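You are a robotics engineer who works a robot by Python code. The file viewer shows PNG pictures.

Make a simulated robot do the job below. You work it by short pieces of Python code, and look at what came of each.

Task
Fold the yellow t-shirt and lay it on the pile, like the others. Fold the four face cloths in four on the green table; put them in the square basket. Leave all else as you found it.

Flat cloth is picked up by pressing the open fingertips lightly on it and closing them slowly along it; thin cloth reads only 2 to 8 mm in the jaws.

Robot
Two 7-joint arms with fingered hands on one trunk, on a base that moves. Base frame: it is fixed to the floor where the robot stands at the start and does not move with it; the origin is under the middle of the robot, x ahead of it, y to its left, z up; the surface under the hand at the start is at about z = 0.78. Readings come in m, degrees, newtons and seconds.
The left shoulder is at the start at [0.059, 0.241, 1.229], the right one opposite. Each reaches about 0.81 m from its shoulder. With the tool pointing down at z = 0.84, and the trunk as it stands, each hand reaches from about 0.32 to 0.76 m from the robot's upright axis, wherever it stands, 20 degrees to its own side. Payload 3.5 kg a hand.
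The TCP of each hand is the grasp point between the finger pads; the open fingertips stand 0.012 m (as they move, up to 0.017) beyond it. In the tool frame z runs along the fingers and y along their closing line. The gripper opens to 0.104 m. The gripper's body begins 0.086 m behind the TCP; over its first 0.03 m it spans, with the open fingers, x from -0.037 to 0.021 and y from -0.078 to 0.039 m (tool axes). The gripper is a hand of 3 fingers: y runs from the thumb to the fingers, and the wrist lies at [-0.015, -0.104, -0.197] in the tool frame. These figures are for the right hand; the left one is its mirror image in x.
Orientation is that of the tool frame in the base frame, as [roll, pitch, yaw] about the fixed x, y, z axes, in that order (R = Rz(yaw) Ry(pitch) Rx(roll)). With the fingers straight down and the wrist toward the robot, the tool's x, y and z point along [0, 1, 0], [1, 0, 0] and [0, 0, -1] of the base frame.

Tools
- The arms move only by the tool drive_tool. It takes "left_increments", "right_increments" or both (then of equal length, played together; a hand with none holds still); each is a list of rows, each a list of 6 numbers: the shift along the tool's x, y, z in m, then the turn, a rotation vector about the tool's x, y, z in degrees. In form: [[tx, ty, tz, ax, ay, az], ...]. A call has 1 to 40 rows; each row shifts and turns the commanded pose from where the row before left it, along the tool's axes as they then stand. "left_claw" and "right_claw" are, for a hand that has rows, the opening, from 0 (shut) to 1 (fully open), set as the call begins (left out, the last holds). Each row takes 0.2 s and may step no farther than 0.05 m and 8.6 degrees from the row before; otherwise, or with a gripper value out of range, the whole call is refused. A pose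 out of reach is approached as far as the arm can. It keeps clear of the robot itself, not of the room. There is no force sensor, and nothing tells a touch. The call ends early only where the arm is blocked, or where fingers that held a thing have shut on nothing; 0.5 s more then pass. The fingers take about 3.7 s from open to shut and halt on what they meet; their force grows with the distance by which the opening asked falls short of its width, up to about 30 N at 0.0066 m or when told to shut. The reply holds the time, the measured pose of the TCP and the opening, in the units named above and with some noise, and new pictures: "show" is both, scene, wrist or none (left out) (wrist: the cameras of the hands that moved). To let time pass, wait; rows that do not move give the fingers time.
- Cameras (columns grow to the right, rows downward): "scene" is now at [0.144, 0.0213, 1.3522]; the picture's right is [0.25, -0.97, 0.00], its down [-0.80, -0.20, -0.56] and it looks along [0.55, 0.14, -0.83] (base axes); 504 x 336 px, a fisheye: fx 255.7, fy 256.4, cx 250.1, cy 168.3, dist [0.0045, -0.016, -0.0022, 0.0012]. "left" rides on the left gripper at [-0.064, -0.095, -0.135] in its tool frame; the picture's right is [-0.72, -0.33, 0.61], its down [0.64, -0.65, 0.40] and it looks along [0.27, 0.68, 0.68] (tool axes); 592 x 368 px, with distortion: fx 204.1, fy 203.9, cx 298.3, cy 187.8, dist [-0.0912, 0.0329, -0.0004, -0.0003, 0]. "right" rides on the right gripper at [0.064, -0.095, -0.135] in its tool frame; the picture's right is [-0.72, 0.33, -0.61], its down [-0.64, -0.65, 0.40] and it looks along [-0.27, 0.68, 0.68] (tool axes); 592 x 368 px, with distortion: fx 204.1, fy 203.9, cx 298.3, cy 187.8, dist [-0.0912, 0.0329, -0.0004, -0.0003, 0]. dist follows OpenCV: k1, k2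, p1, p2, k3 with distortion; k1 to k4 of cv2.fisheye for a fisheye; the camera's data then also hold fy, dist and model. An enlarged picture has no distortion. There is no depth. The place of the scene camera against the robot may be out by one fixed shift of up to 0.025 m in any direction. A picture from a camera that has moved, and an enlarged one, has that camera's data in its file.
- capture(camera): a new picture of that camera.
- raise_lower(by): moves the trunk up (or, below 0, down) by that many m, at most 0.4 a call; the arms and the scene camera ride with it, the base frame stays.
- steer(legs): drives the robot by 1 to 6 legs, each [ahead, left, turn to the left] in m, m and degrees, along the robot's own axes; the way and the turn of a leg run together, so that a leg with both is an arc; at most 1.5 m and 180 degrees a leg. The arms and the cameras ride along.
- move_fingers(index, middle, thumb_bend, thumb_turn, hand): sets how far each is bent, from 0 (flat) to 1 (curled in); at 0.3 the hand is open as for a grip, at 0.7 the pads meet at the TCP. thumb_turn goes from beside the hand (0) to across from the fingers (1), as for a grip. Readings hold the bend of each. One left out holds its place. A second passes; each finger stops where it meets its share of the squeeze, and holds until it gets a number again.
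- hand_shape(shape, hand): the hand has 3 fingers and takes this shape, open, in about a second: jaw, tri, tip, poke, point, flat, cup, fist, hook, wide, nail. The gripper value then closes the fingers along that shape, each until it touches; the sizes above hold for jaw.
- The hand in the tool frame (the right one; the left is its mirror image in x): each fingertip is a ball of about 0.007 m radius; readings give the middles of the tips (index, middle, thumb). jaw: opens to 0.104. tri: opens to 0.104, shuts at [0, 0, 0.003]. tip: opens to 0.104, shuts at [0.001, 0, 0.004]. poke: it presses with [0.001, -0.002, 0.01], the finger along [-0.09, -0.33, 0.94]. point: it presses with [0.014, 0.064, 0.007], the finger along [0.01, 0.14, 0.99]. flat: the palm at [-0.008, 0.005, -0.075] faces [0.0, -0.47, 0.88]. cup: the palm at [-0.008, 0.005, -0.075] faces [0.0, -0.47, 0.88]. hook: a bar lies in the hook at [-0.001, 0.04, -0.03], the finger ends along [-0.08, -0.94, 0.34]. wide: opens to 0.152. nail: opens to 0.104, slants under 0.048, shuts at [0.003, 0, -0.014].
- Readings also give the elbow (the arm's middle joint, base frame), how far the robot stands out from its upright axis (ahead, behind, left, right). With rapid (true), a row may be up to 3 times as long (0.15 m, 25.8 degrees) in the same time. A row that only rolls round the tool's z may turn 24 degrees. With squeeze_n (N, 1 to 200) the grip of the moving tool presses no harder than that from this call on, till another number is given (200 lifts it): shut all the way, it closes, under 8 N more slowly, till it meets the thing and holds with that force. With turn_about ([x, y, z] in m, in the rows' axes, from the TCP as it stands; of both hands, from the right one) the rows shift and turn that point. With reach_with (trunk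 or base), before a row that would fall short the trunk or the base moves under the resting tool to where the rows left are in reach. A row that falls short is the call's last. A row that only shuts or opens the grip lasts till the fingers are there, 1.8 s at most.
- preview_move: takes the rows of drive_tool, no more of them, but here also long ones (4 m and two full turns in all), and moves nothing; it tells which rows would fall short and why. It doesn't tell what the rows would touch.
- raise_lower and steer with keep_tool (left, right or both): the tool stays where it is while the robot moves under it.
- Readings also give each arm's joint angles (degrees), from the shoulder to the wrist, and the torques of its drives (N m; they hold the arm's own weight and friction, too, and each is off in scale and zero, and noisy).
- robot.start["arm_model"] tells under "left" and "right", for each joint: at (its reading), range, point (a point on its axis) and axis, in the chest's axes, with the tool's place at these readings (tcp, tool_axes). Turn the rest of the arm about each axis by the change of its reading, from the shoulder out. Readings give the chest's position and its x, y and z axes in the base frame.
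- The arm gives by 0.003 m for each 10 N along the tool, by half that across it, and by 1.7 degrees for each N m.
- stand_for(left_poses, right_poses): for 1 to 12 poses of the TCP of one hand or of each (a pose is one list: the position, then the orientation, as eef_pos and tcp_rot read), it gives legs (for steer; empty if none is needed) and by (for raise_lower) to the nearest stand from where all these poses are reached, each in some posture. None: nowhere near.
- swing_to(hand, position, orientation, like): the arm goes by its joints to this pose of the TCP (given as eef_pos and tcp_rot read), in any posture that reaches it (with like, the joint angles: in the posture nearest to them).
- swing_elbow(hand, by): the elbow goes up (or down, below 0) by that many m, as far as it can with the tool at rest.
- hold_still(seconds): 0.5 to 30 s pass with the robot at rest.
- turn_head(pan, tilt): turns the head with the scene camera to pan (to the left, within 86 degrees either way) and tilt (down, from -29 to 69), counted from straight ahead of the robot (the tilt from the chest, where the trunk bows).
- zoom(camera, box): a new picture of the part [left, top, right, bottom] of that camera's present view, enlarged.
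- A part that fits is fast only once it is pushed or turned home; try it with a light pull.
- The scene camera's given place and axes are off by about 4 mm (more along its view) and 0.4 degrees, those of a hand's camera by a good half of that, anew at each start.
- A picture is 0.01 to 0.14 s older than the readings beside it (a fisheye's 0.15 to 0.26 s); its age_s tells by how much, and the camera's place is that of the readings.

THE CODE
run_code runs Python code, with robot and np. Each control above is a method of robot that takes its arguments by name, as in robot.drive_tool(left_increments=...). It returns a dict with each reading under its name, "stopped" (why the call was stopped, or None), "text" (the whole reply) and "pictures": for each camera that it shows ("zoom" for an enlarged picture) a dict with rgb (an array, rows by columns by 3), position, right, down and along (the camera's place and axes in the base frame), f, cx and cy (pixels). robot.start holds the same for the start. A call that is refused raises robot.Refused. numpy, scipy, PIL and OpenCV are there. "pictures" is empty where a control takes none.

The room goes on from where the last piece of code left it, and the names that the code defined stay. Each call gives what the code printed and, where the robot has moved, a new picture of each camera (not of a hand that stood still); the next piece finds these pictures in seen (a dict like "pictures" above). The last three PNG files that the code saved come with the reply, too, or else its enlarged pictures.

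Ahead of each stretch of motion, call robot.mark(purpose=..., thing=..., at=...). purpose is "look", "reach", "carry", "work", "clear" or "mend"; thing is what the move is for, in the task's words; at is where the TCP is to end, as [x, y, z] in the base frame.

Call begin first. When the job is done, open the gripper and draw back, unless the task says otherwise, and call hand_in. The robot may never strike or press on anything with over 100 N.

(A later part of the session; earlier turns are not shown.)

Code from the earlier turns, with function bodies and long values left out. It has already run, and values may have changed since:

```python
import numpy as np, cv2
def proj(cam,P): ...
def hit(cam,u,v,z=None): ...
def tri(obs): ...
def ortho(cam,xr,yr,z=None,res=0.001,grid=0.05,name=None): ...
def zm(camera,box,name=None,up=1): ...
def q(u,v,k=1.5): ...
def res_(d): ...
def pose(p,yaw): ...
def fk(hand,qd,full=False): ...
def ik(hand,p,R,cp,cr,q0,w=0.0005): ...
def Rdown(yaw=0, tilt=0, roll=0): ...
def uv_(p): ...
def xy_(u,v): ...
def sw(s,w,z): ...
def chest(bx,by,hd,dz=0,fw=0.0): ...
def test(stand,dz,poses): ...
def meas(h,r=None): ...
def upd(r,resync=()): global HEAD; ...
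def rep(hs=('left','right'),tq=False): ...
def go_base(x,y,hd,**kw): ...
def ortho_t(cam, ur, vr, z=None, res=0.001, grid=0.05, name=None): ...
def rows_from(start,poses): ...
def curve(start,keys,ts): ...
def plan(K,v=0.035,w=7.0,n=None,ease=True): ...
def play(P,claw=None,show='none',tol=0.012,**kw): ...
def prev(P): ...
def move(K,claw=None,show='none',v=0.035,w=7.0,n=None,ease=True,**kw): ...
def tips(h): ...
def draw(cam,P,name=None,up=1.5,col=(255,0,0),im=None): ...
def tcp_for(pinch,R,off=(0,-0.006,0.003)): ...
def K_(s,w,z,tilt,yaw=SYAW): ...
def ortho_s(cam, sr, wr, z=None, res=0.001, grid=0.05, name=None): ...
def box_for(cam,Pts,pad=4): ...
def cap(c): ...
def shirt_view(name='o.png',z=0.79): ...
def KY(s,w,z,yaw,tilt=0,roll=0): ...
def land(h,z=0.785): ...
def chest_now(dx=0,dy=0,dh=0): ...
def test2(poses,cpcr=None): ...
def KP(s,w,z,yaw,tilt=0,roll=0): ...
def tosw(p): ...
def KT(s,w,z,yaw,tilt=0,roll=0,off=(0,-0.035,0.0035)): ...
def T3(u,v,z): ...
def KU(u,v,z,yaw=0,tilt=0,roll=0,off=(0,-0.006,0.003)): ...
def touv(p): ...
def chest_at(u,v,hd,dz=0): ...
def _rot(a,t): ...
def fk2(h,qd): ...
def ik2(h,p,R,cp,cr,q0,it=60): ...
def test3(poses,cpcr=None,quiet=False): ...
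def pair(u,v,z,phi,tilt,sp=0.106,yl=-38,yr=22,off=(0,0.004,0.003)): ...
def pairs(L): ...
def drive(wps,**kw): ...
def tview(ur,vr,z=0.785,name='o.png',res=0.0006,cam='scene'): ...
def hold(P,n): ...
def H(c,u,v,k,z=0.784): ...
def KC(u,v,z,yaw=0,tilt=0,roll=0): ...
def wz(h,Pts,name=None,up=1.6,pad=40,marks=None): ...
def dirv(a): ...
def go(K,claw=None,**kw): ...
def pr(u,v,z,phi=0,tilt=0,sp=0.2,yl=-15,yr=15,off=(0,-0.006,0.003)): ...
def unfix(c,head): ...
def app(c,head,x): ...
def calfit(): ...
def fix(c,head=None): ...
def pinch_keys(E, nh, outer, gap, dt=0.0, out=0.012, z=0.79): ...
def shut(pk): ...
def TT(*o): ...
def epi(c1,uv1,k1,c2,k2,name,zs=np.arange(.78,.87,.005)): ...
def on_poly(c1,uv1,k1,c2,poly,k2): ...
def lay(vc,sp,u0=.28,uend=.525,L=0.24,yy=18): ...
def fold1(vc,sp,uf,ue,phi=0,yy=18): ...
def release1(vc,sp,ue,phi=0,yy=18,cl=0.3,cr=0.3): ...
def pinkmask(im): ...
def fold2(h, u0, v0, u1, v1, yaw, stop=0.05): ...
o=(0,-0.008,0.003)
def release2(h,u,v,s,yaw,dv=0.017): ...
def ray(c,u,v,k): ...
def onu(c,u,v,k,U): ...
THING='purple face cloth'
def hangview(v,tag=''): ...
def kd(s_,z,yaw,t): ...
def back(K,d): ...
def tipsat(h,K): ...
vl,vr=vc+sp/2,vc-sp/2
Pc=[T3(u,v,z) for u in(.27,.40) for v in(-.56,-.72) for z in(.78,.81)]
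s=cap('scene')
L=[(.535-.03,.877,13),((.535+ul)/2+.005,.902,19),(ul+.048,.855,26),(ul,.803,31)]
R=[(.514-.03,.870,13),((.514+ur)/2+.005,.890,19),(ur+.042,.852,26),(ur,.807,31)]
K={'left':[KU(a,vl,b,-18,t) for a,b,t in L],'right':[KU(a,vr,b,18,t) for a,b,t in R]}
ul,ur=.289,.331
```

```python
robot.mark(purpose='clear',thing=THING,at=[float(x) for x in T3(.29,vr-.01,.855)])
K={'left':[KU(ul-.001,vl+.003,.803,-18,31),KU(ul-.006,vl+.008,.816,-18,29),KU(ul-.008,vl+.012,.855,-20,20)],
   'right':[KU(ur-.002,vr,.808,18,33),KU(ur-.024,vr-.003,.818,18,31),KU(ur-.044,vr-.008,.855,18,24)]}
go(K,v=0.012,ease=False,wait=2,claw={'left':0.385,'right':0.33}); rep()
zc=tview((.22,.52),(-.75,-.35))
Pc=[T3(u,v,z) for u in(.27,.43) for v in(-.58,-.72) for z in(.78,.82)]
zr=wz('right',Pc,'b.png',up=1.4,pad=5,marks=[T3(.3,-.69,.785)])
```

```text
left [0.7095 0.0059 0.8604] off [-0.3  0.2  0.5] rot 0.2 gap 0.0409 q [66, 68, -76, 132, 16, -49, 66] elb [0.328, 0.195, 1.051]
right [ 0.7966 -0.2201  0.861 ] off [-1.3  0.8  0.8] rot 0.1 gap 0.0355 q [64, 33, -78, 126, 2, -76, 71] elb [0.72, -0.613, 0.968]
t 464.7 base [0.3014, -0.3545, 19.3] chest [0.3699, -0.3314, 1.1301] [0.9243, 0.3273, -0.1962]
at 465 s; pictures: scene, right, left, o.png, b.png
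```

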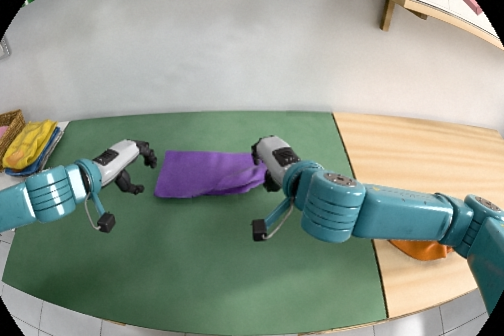

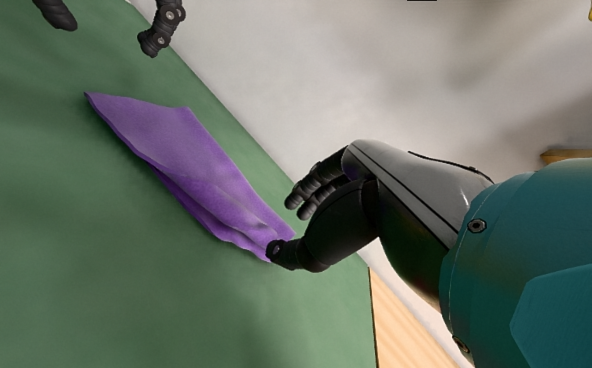

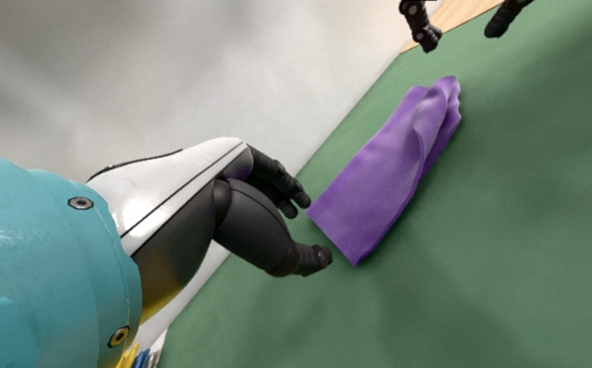

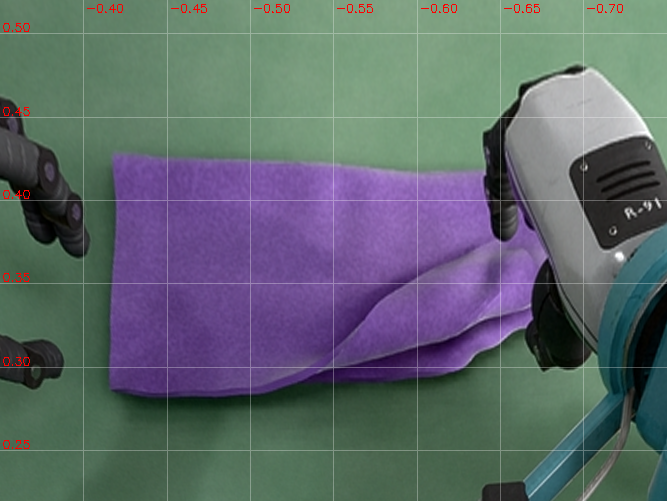

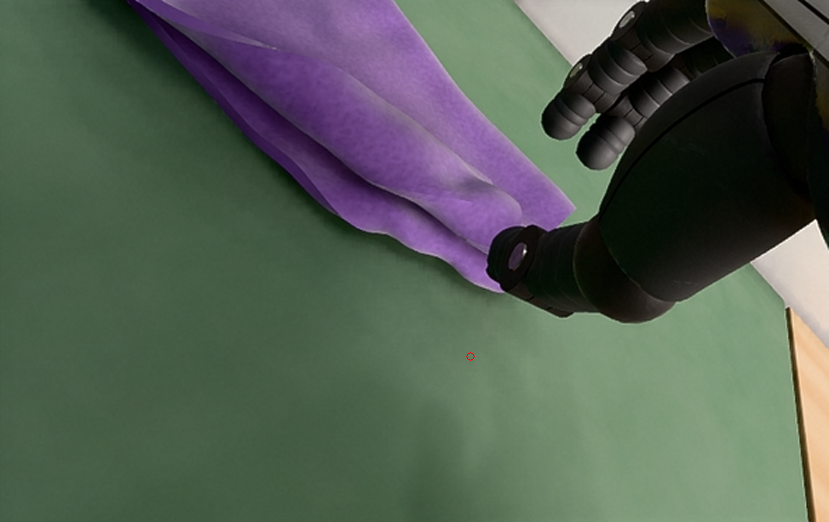

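```python
robot.mark(purpose='clear',thing=THING,at=[float(x) for x in T3(.31,-.765,.87)])
go({'right':[KC(.30,-.72,.872,26,20),KC(.315,-.765,.865,35,16)]},v=0.025); rep(('right',))
s=cap('scene'); za=fix(zm('scene',box_for(s,Pc+[T3(.28,-.53,.78)],2),'a.png',1.9))
zr=wz('right',Pc,'b.png',up=1.7,pad=3,marks=[T3(.3,-.69,.785)])
zl=wz('left',Pc,'c.png',up=1.6,pad=3,marks=[T3(.3,-.69,.785)])
```

```text
right [ 0.854  -0.3058  0.8663] off [-0.6  1.3  1.3] rot 0.3 gap 0.0355 q [76, 56, -79, 120, 40, -43, 43] elb [0.714, -0.712, 1.047]
t 466.4 base [0.3014, -0.3545, 19.3] chest [0.3703, -0.3313, 1.129] [0.9241, 0.3273, -0.1974]
at 466 s; pictures: scene, right, a.png, b.png, c.png
```

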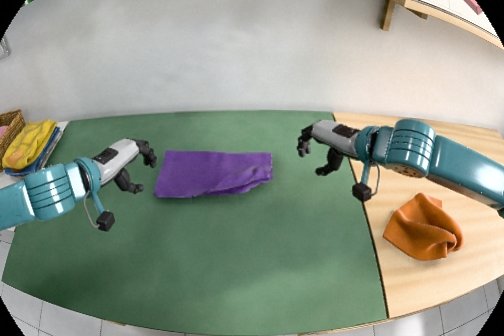

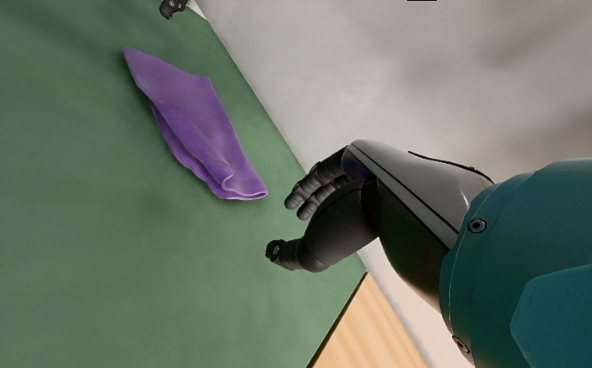

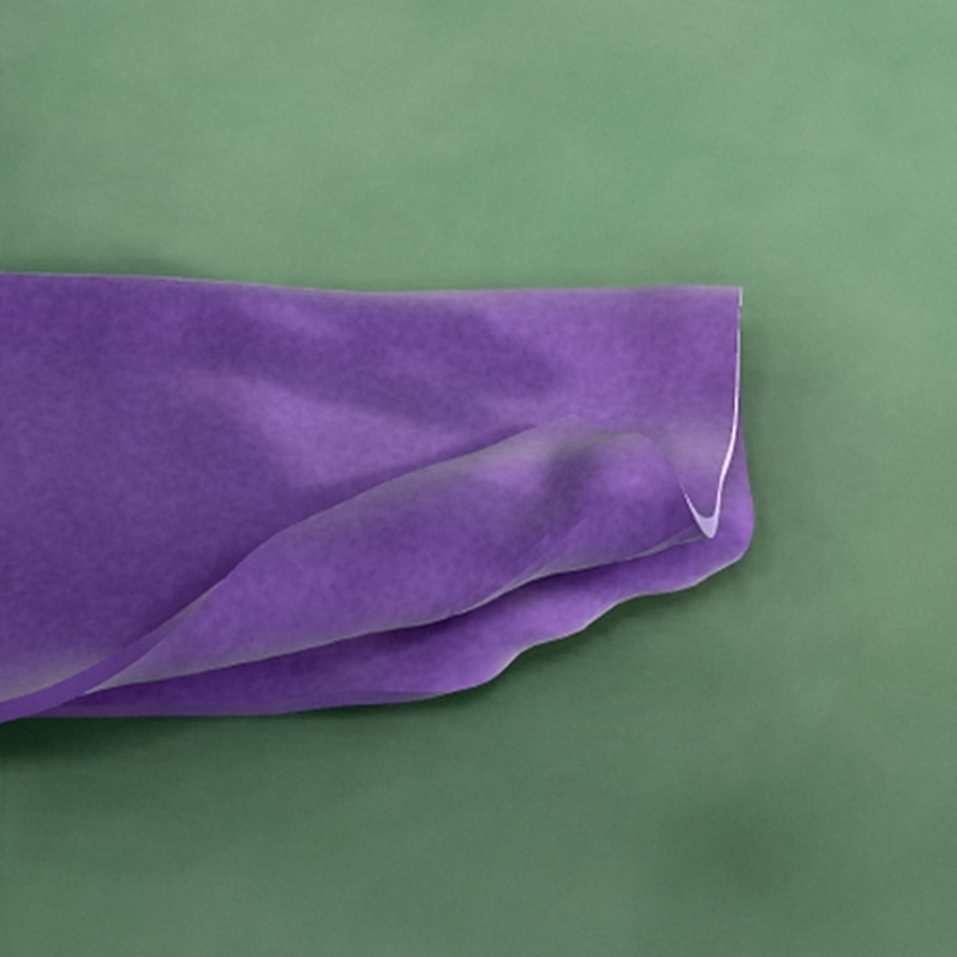

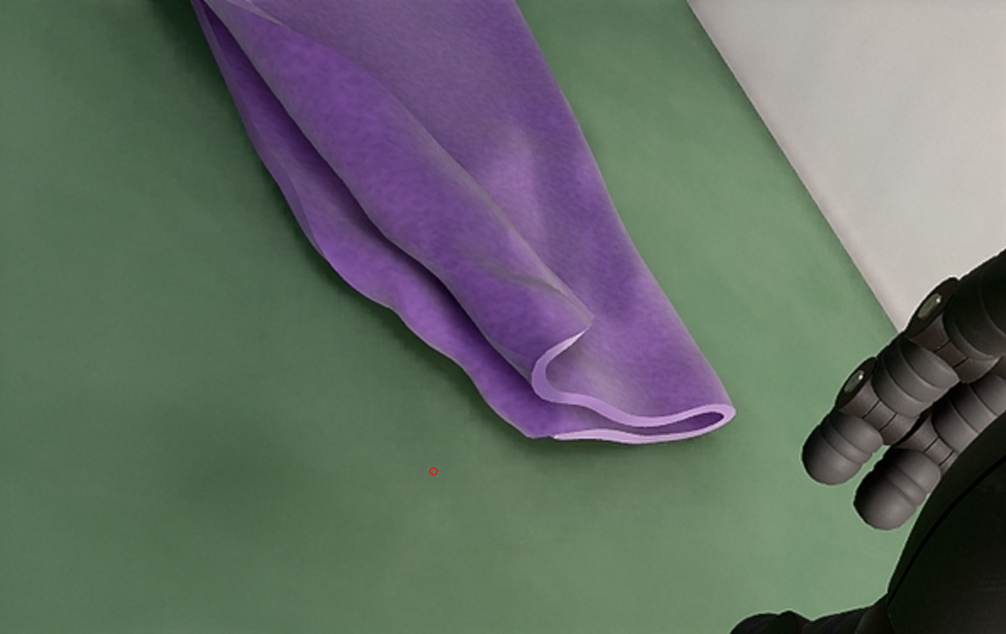

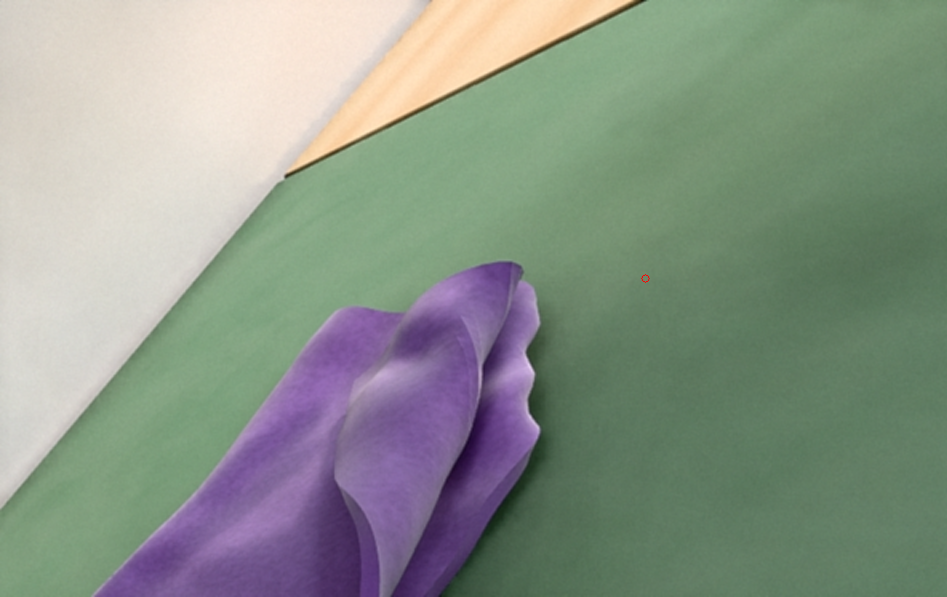

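```python
print('tip',TT((za,590,425,1.9),(zr,592,318,1.7)),TT((za,650,440,1.9),(zr,585,330,1.7)),'roll end',TT((za,710,535,1.9),(zr,533,378,1.7)),'fold end',TT((za,741,288,1.9),(zr,735,410,1.7)))
for px in [(575,418),(545,425),(450,462),(350,500),(260,545),(620,432),(650,440)]: print(px,H(za,*px,1.9,.797))
for px in [(90,692),(300,650),(460,612),(540,578),(700,537)]: print('roll',px,H(za,*px,1.9,.805))
for px in [(280,713),(490,682),(590,622),(745,555)]: print('C fold',px,H(za,*px,1.9,.787))
z5=zm('right',[205,160,275,215],'b.png',1.6)
```

```text
tip (array([ 0.361, -0.652,  0.799]), array([0.1, 0.1])) (array([ 0.346, -0.664,  0.81 ]), array([1.1, 1.1])) roll end (array([ 0.324, -0.677,  0.806]), array([0.2, 0.2])) fold end (array([ 0.406, -0.689,  0.797]), array([0.5, 0.5]))
(575, 418) [ 0.365 -0.648  0.797]
(545, 425) [ 0.363 -0.641  0.797]
(450, 462) [ 0.352 -0.619  0.797]
(350, 500) [ 0.341 -0.597  0.797]
(260, 545) [ 0.328 -0.577  0.797]
(620, 432) [ 0.361 -0.659  0.797]
(650, 440) [ 0.358 -0.666  0.797]
roll (90, 692) [ 0.283 -0.545  0.805]
roll (300, 650) [ 0.294 -0.588  0.805]
roll (460, 612) [ 0.304 -0.622  0.805]
roll (540, 578) [ 0.313 -0.639  0.805]
roll (700, 537) [ 0.324 -0.675  0.805]
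C fold (280, 713) [ 0.29  -0.583  0.787]
C fold (490, 682) [ 0.298 -0.629  0.787]
C fold (590, 622) [ 0.314 -0.651  0.787]
C fold (745, 555) [ 0.333 -0.687  0.787]
at 466 s; pictures: b.png
```

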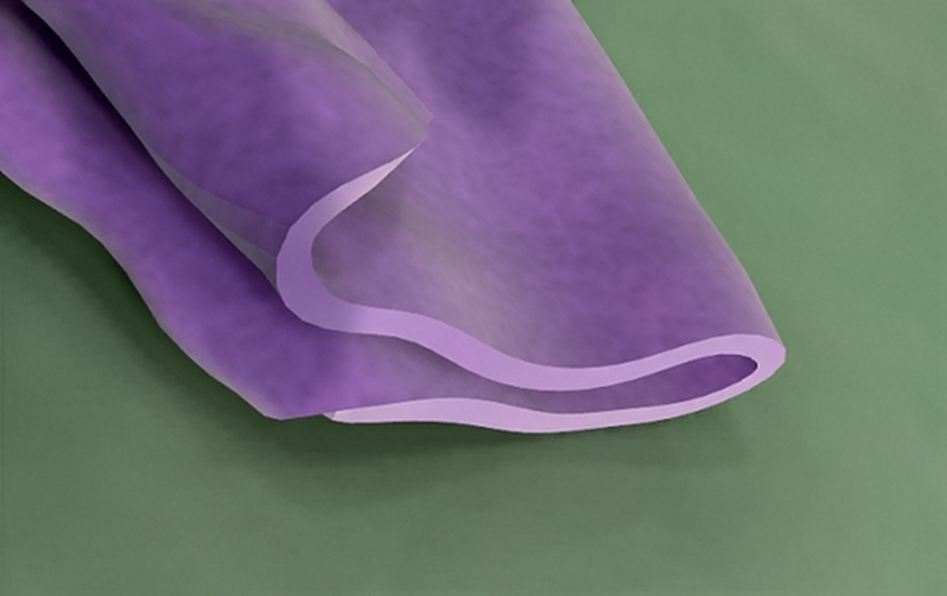

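```python
def KF(F,zf,g,yaw,zt):
    # pose with the fingertips' middle at F, height zf, and the thumb tip at height zt
    t=-np.degrees(np.arcsin((zt-zf)/(g+0.015)))
    return KU(F[0],F[1],zf,yaw,t,off=(0,g/2+0.007,0.0038))
F=np.array([.395,-.6415]); g0=0.015
K0=KF(F,.7925,g0,14,.798)
robot.mark(purpose='mend',thing=THING,at=[float(x) for x in K0[0]])
go({'right':[KC(.35,-.70,.852,24,4),(K0[0]+[0,0,.028],K0[1])]},v=0.02,claw={'right':0.145})
go({'right':[K0]},v=0.009); rep(('right',)); print(touv(tips('right')))
zr=wz('right',Pc,'b.png',up=1.5,pad=3,marks=tips('right'))
zl=wz('left',Pc,'c.png',up=1.5,pad=3,marks=tips('right'))
```

```text
right [ 0.8753 -0.1706  0.8004] off [-1.2  0.7  1.5] rot 0.1 gap 0.0146 q [83, 12, -83, 72, 52, -70, 50] elb [0.751, -0.488, 1.034]
t 470.1 base [0.3014, -0.3546, 19.3] chest [0.3701, -0.3314, 1.1292] [0.9242, 0.3273, -0.197]
[[ 0.392 -0.635  0.795]
 [ 0.396 -0.651  0.794]
 [ 0.367 -0.647  0.8  ]]
at 470 s; pictures: scene, right, b.png, c.png
```

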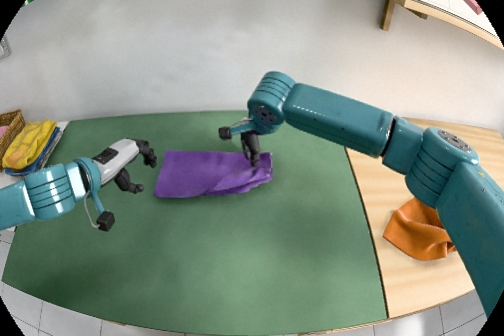

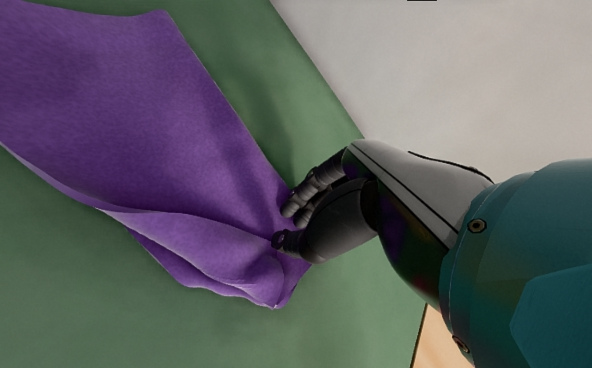

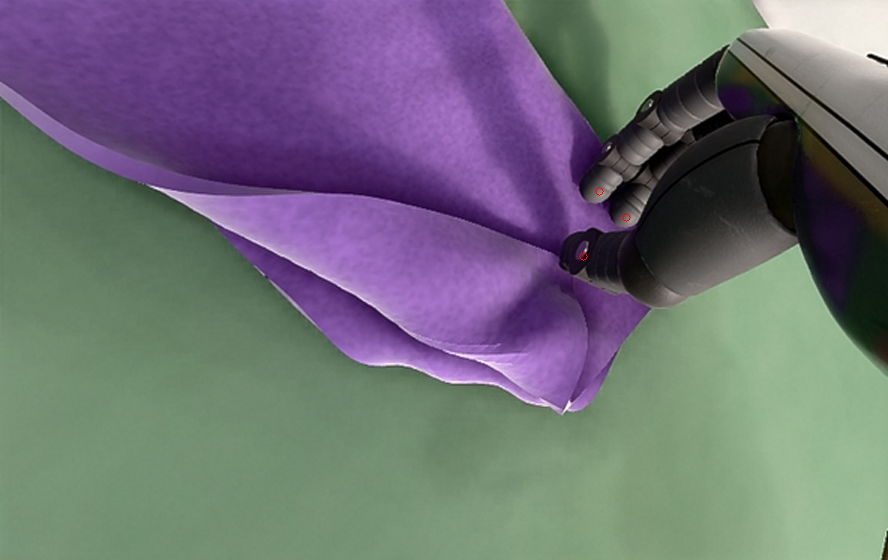

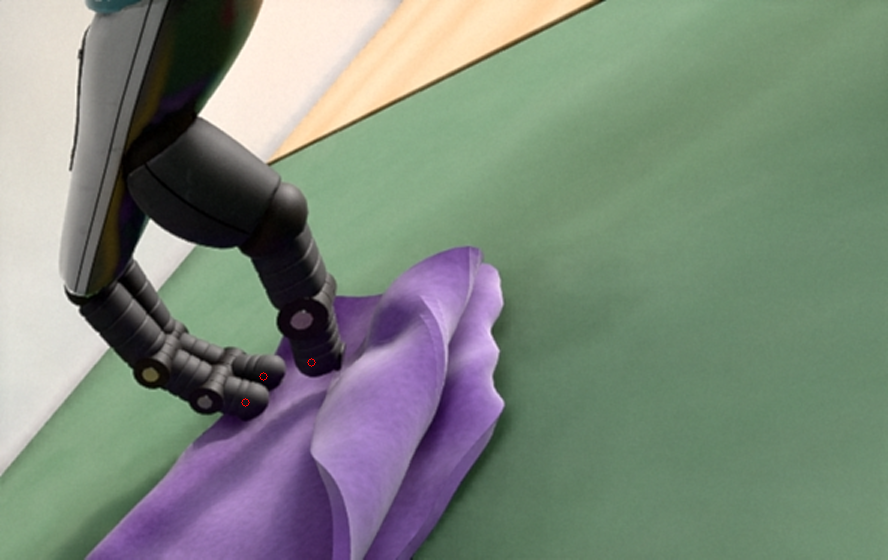

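```python
gs=np.linspace(g0,0.091,15)[1:]
P={'right':[KF(F,.7912,g,14,.797-0.002*(g-g0)/.076) for g in gs]}
play(P,{'right':0.875}); rep(('right',)); print(touv(tips('right')))
zr=wz('right',Pc+[T3(.27,-.55,.78)],'b.png',up=1.5,pad=3,marks=tips('right'))
zl=wz('left',Pc,'c.png',up=1.5,pad=3,marks=tips('right'))
zc=tview((.22,.52),(-.75,-.35))
```

```text
right [ 0.8435 -0.192   0.7982] off [-0.8  0.9  1.3] rot 0.3 gap 0.091 q [79, 21, -85, 93, 38, -71, 63] elb [0.752, -0.537, 1.017]
t 473.3 base [0.3014, -0.3546, 19.3] chest [0.3703, -0.3314, 1.1292] [0.9241, 0.3273, -0.1972]
[[ 0.394 -0.635  0.792]
 [ 0.398 -0.651  0.792]
 [ 0.29  -0.666  0.797]]
at 473 s; pictures: scene, right, b.png, c.png, o.png
```

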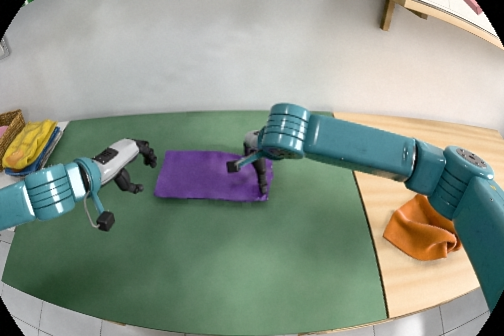

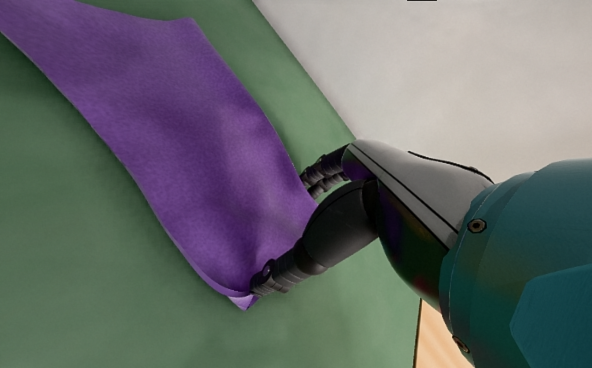

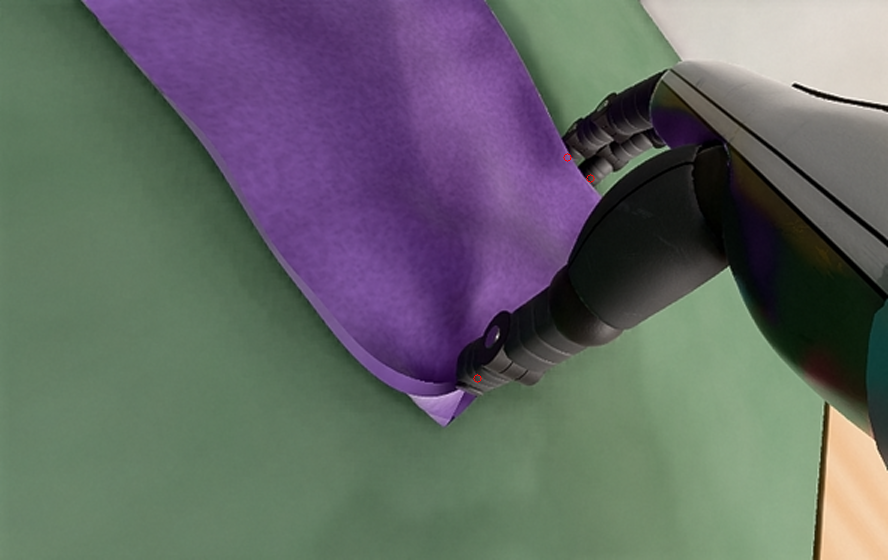

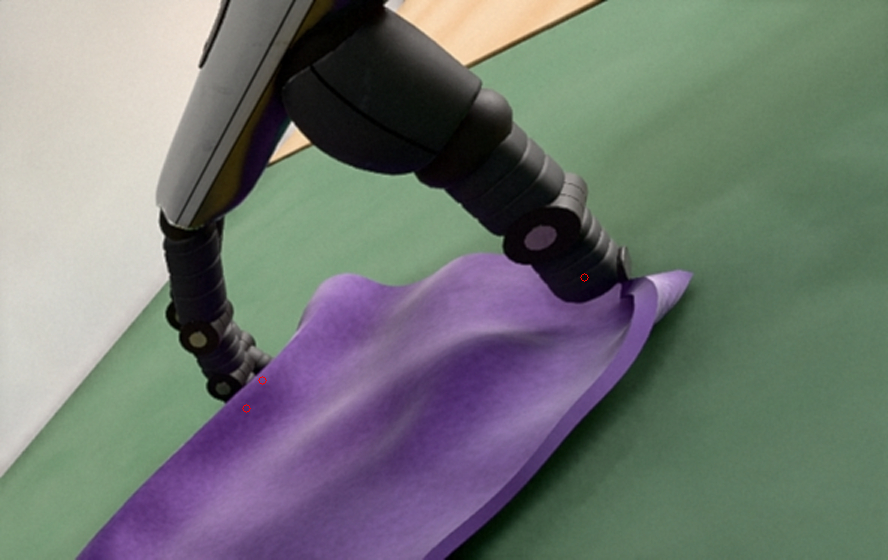

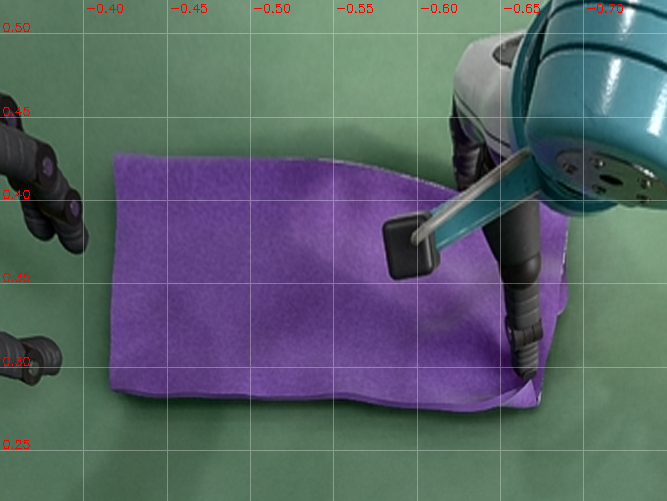

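```python
oT=(0,-(0.091/2+0.008),0.002); T0=np.array([.290,-.666]); e=dirv(-150)
robot.mark(purpose='clear',thing=THING,at=[float(x) for x in T3(.32,-.80,.89)])
go({'right':[KU(*(T0+e*.004),.799,15,10,off=oT),KU(*(T0+e*.022),.801,18,16,off=oT),KU(*(T0+e*.034),.83,22,16,off=oT)]},v=0.010,w=6,ease=False)
go({'right':[KC(.315,-.73,.875,28,16),KC(.315,-.775,.875,35,16)]},v=0.025,claw={'right':0.385}); rep(('right',))
zr=wz('right',Pc,'b.png',up=1.5,pad=3,marks=[T3(.3,-.69,.785)])
zl=wz('left',Pc,'c.png',up=1.5,pad=3,marks=[T3(.3,-.69,.785)])
zc=tview((.22,.52),(-.75,-.35))
```

```text
right [ 0.8567 -0.3153  0.8765] off [-1.3  1.2  1.5] rot 0.3 gap 0.0403 q [85, 58, -88, 121, 40, -40, 46] elb [0.715, -0.721, 1.0741]
t 477.1 base [0.3014, -0.3545, 19.3] chest [0.3702, -0.3313, 1.1291] [0.9241, 0.3273, -0.1972]
at 477 s; pictures: scene, right, b.png, c.png, o.png
```

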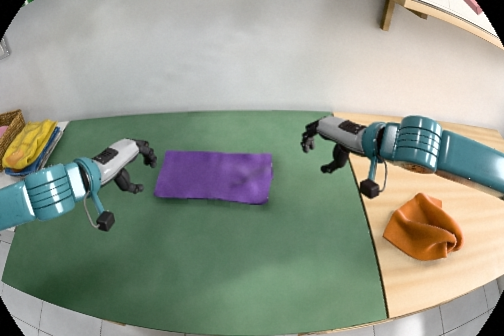

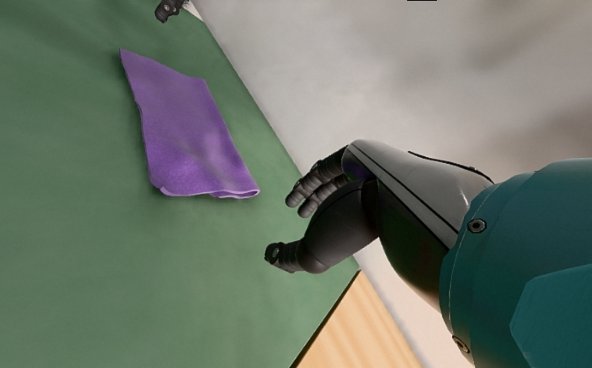

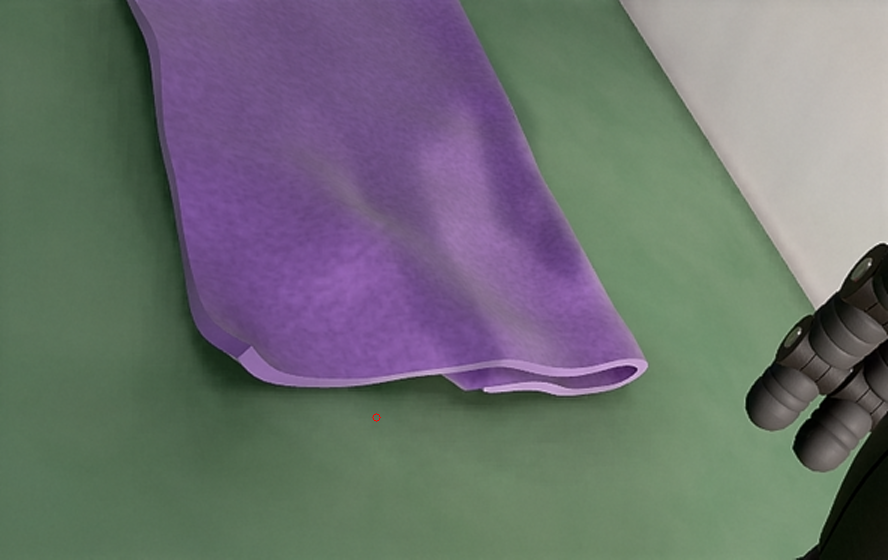

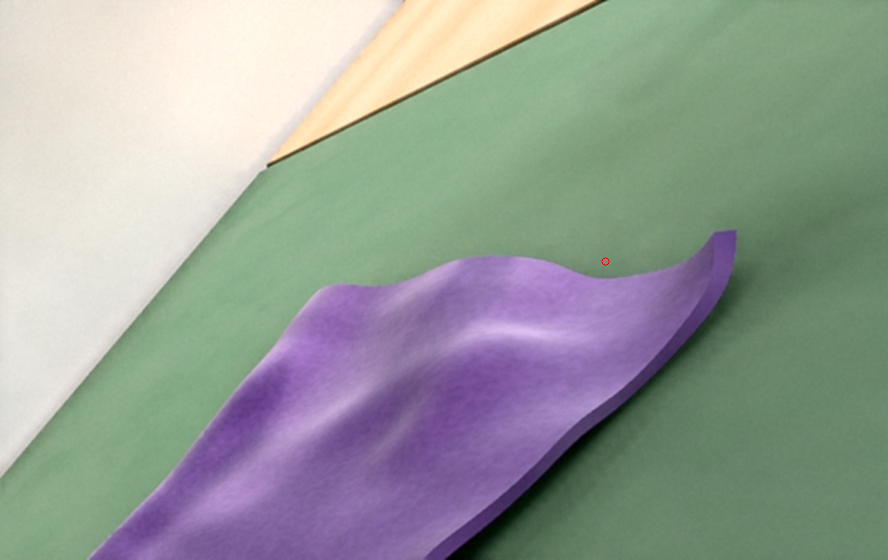

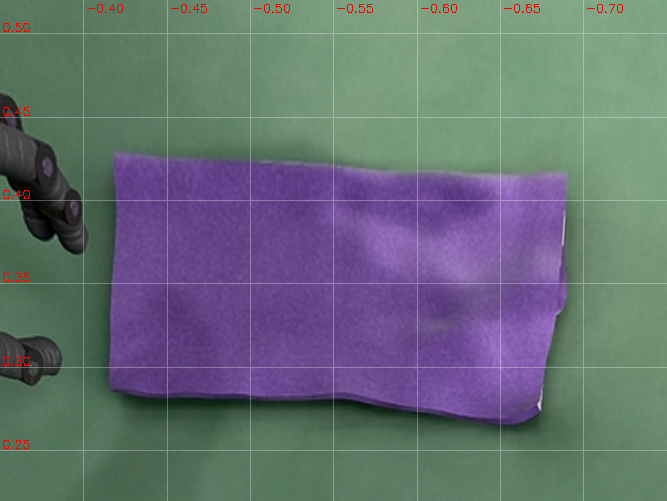

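```python
E=np.array([.353,-.6885]); pk=pinch_keys(E,-92,'f',0.040,2,z=0.7905)
K={'left':[KC(.31,-.52,.88,-45,12),KC(.345,-.64,.855,-82,2),KC(*pk['c'],.818,-92,-2)],
   'right':[KC(.30,-.83,.90,28,14),KC(.285,-.88,.925,18,12),KC(.28,-.89,.93,15,12)]}
robot.mark(purpose='reach',thing=THING,at=[float(x) for x in pk['down'][1][0]])
go(K,v=0.033); rep()
Pc=[T3(u,v,z) for u in(.27,.43) for v in(-.60,-.72) for z in(.78,.82)]
zl=wz('left',Pc,'c.png',up=1.4,pad=5)
zr=wz('right',Pc,'b.png',up=1.4,pad=5,marks=land('left',.783))
```

```text
left [ 0.8587 -0.2085  0.8181] off [-1.  -0.5  0.1] rot 0.2 gap 0.0409 q [87, 4, -85, 52, 103, -61, -52] elb [0.587, -0.005, 1.053]
right [ 0.8631 -0.4359  0.9314] off [-1.1  0.7  1.4] rot 0.2 gap 0.0405 q [90, 77, -83, 133, 49, -54, 53] elb [0.653, -0.791, 1.11]
t 480.2 base [0.3014, -0.3545, 19.3] chest [0.3703, -0.3312, 1.129] [0.9241, 0.3273, -0.1973]
at 480 s; pictures: scene, right, left, c.png, b.png
```

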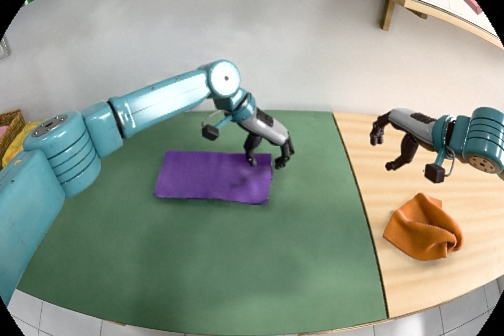

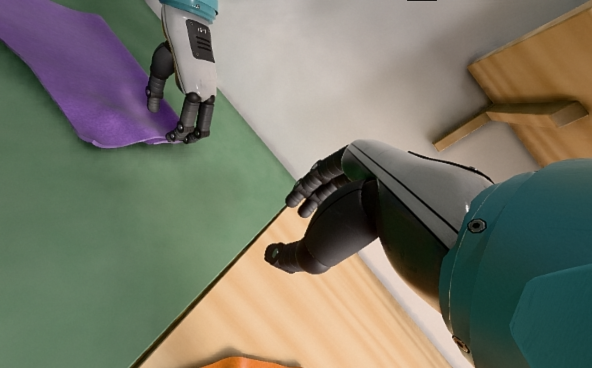

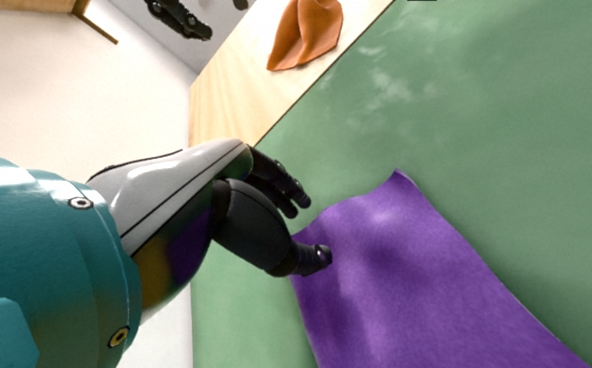

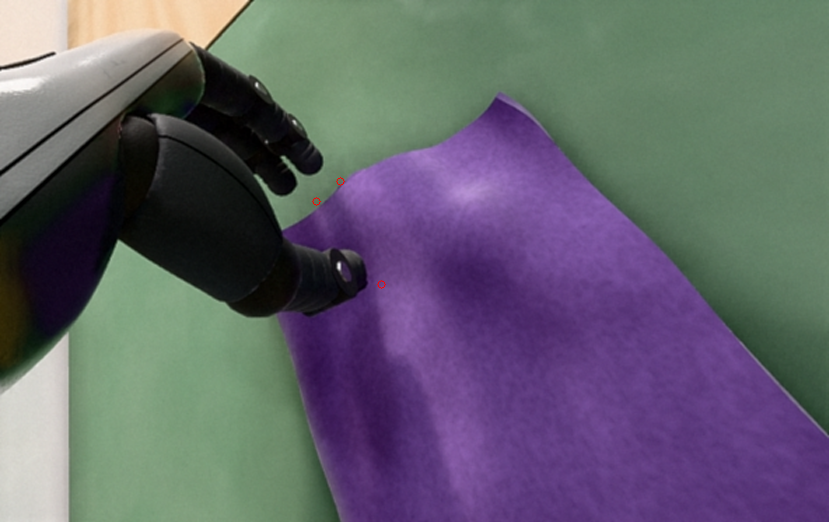

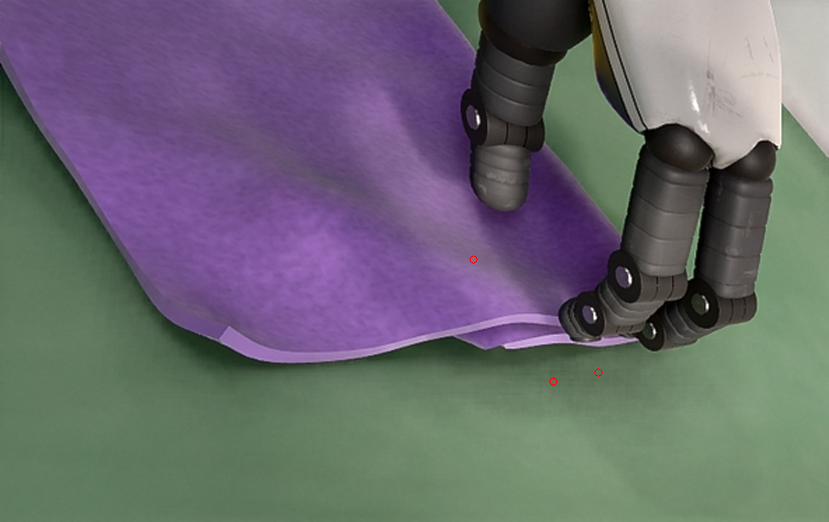

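```python
go({'left':[pk['down'][1]]},v=0.012); shut({'left':pk}); rep(('left',))
K=fold2('left',.353,-.6885,.365,-.4175,-90)
robot.mark(purpose='work',thing=THING,at=[float(x) for x in K['left'][-1][0]])
go({'left':K['left'][:2]},v=0.022); rep(('left',))
Pm=[T3(u,v,z) for u in(.26,.44) for v in(-.52,-.64) for z in(.78,.90)]
zr=wz('right',Pm,'b.png',up=1.5,pad=3,marks=tips('left'))
s=cap('scene'); za=fix(zm('scene',box_for(s,Pm,2),'a.png',1.6))
```

```text
left [ 0.8562 -0.2007  0.7945] off [-0.4 -2.3  4. ] rot 0.3 gap 0.0061 q [84, 5, -85, 51, 104, -59, -55] elb [0.583, -0.003, 1.041]
t 483.6 base [0.3014, -0.3545, 19.3] chest [0.369, -0.3318, 1.1303] [0.9244, 0.3276, -0.1952]
left [ 0.8288 -0.1113  0.8845] off [-1.  -0.4 -0.3] rot 0.2 gap 0.0 q [84, 28, -73, 70, 115, -62, -61] elb [0.521, 0.103, 1.048]
t 485.9 base [0.3014, -0.3546, 19.3] chest [0.3702, -0.3314, 1.1294] [0.9242, 0.3273, -0.1969]
at 487 s; pictures: scene, left, b.png, a.png
```

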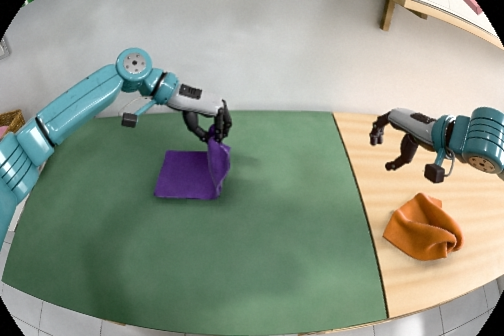

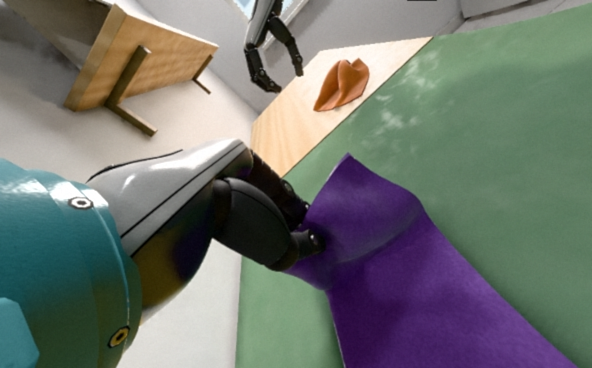

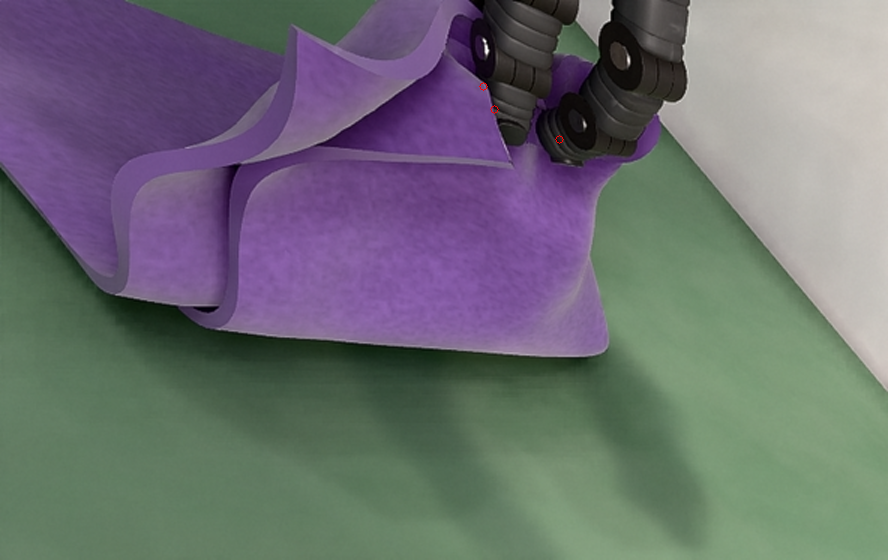

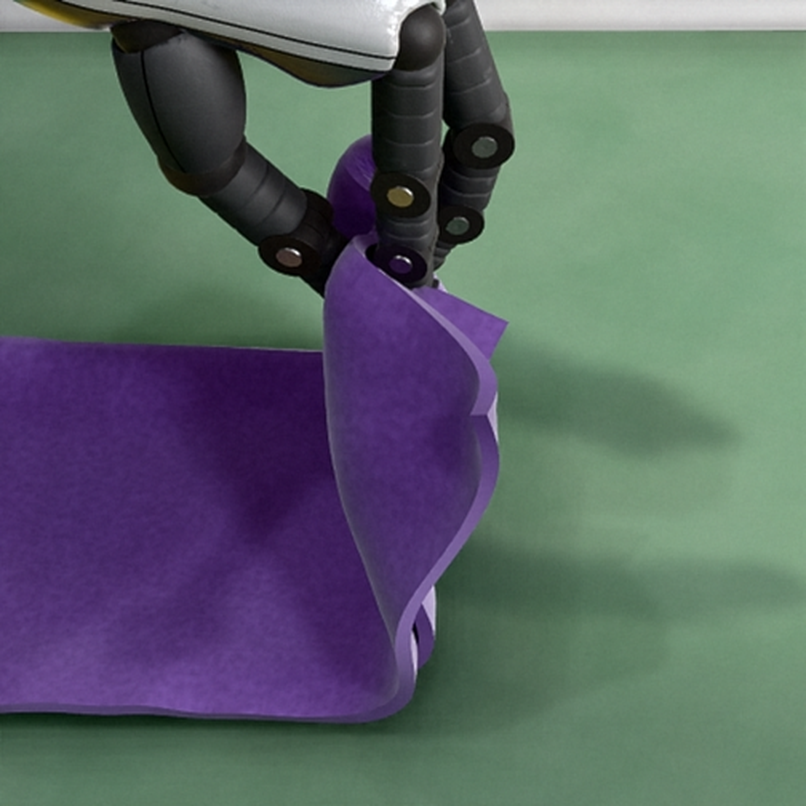

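```python
go({'left':K['left'][2:]},v=0.022); rep(('left',))
zc=tview((.22,.52),(-.65,-.35))
Pm=[T3(u,v,z) for u in(.26,.44) for v in(-.40,-.58) for z in(.78,.84)]
zr=wz('right',Pm,'b.png',up=1.5,pad=3,marks=tips('left'))
zl=wz('left',Pm,'c.png',up=1.3,pad=3,marks=tips('left'))
```

```text
left [ 0.7991 -0.015   0.8193] off [-0.6  0.  -0.1] rot 0.2 gap 0.0 q [67, 29, -56, 40, 138, -81, -102] elb [0.489, 0.098, 0.982]
t 489.1 base [0.3014, -0.3545, 19.3] chest [0.3701, -0.3314, 1.1295] [0.9242, 0.3273, -0.1969]
at 489 s; pictures: scene, left, o.png, b.png, c.png
```

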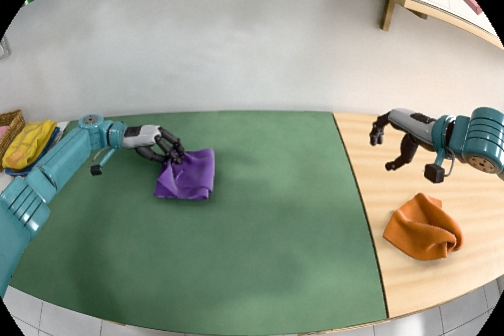

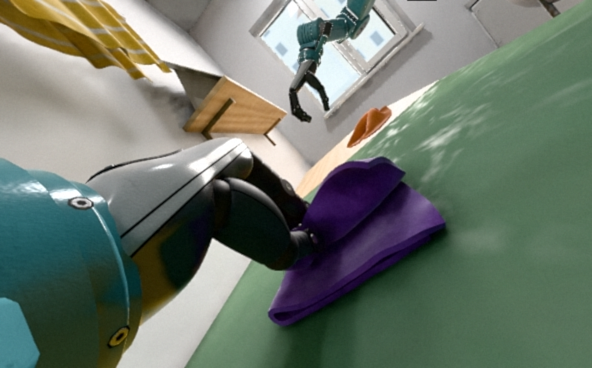

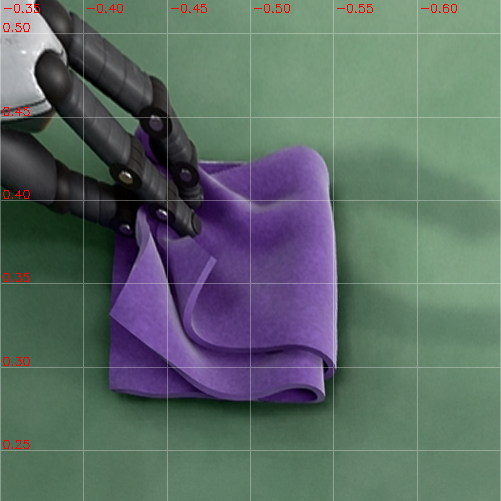

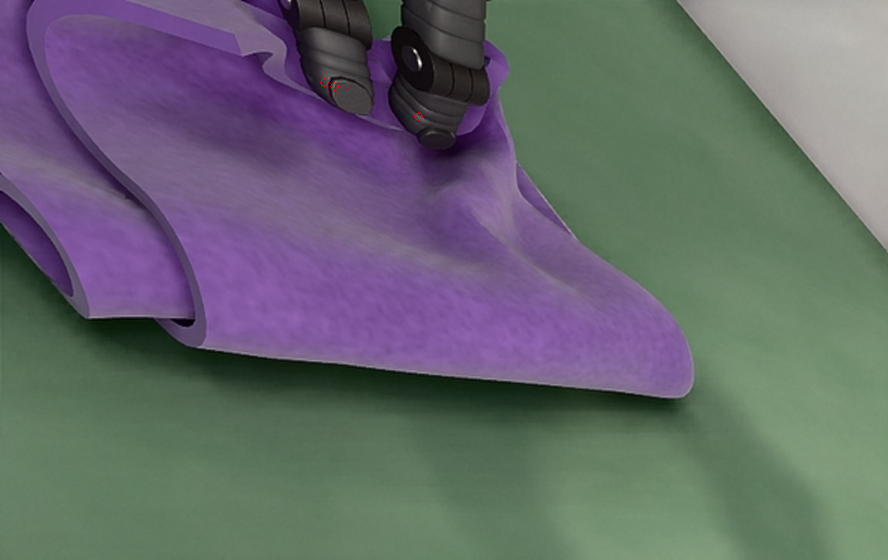

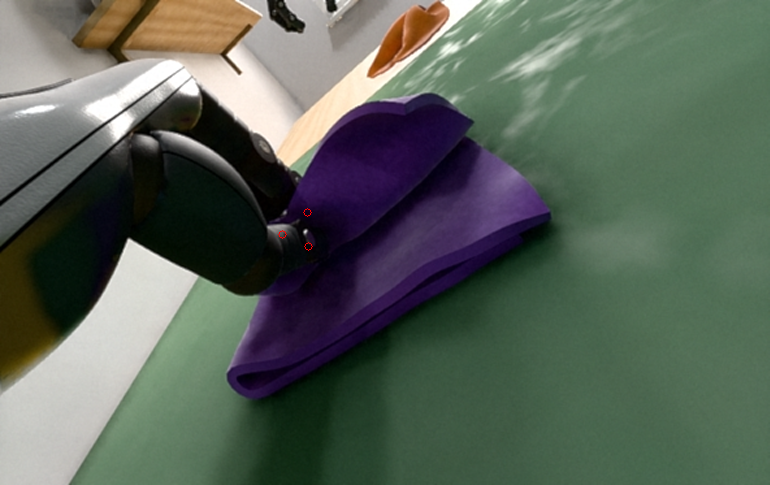

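```python
robot.mark(purpose='clear',thing=THING,at=[float(x) for x in T3(.36,-.405,.865)])
u_,v_=.3628,-.4675
go({'left':[KU(u_,v_+.004,.813,-90,41,off=o),KU(u_-.002,v_+.022,.820,-88,40,off=o),KU(u_-.006,v_+.048,.826,-85,38,off=o),KU(u_-.012,v_+.062,.868,-75,28,off=o)]},v=0.012,ease=False,wait=2,claw={'left':0.30}); rep(('left',))
zc=tview((.22,.52),(-.65,-.35))
zr=wz('right',Pm+[T3(.26,-.4,.87)],'b.png',up=1.5,pad=3,marks=tips('left'))
zl=wz('left',Pm,'c.png',up=1.3,pad=3,marks=tips('left'))
```

```text
left [0.7692 0.0387 0.8745] off [0.1 0.2 0.1] rot 0.2 gap 0.0315 q [66, 52, -58, 77, 131, -58, -76] elb [0.398, 0.172, 1.02]
t 492.3 base [0.3014, -0.3545, 19.3] chest [0.3703, -0.3313, 1.1295] [0.9241, 0.3273, -0.197]
at 492 s; pictures: scene, left, o.png, b.png, c.png
```

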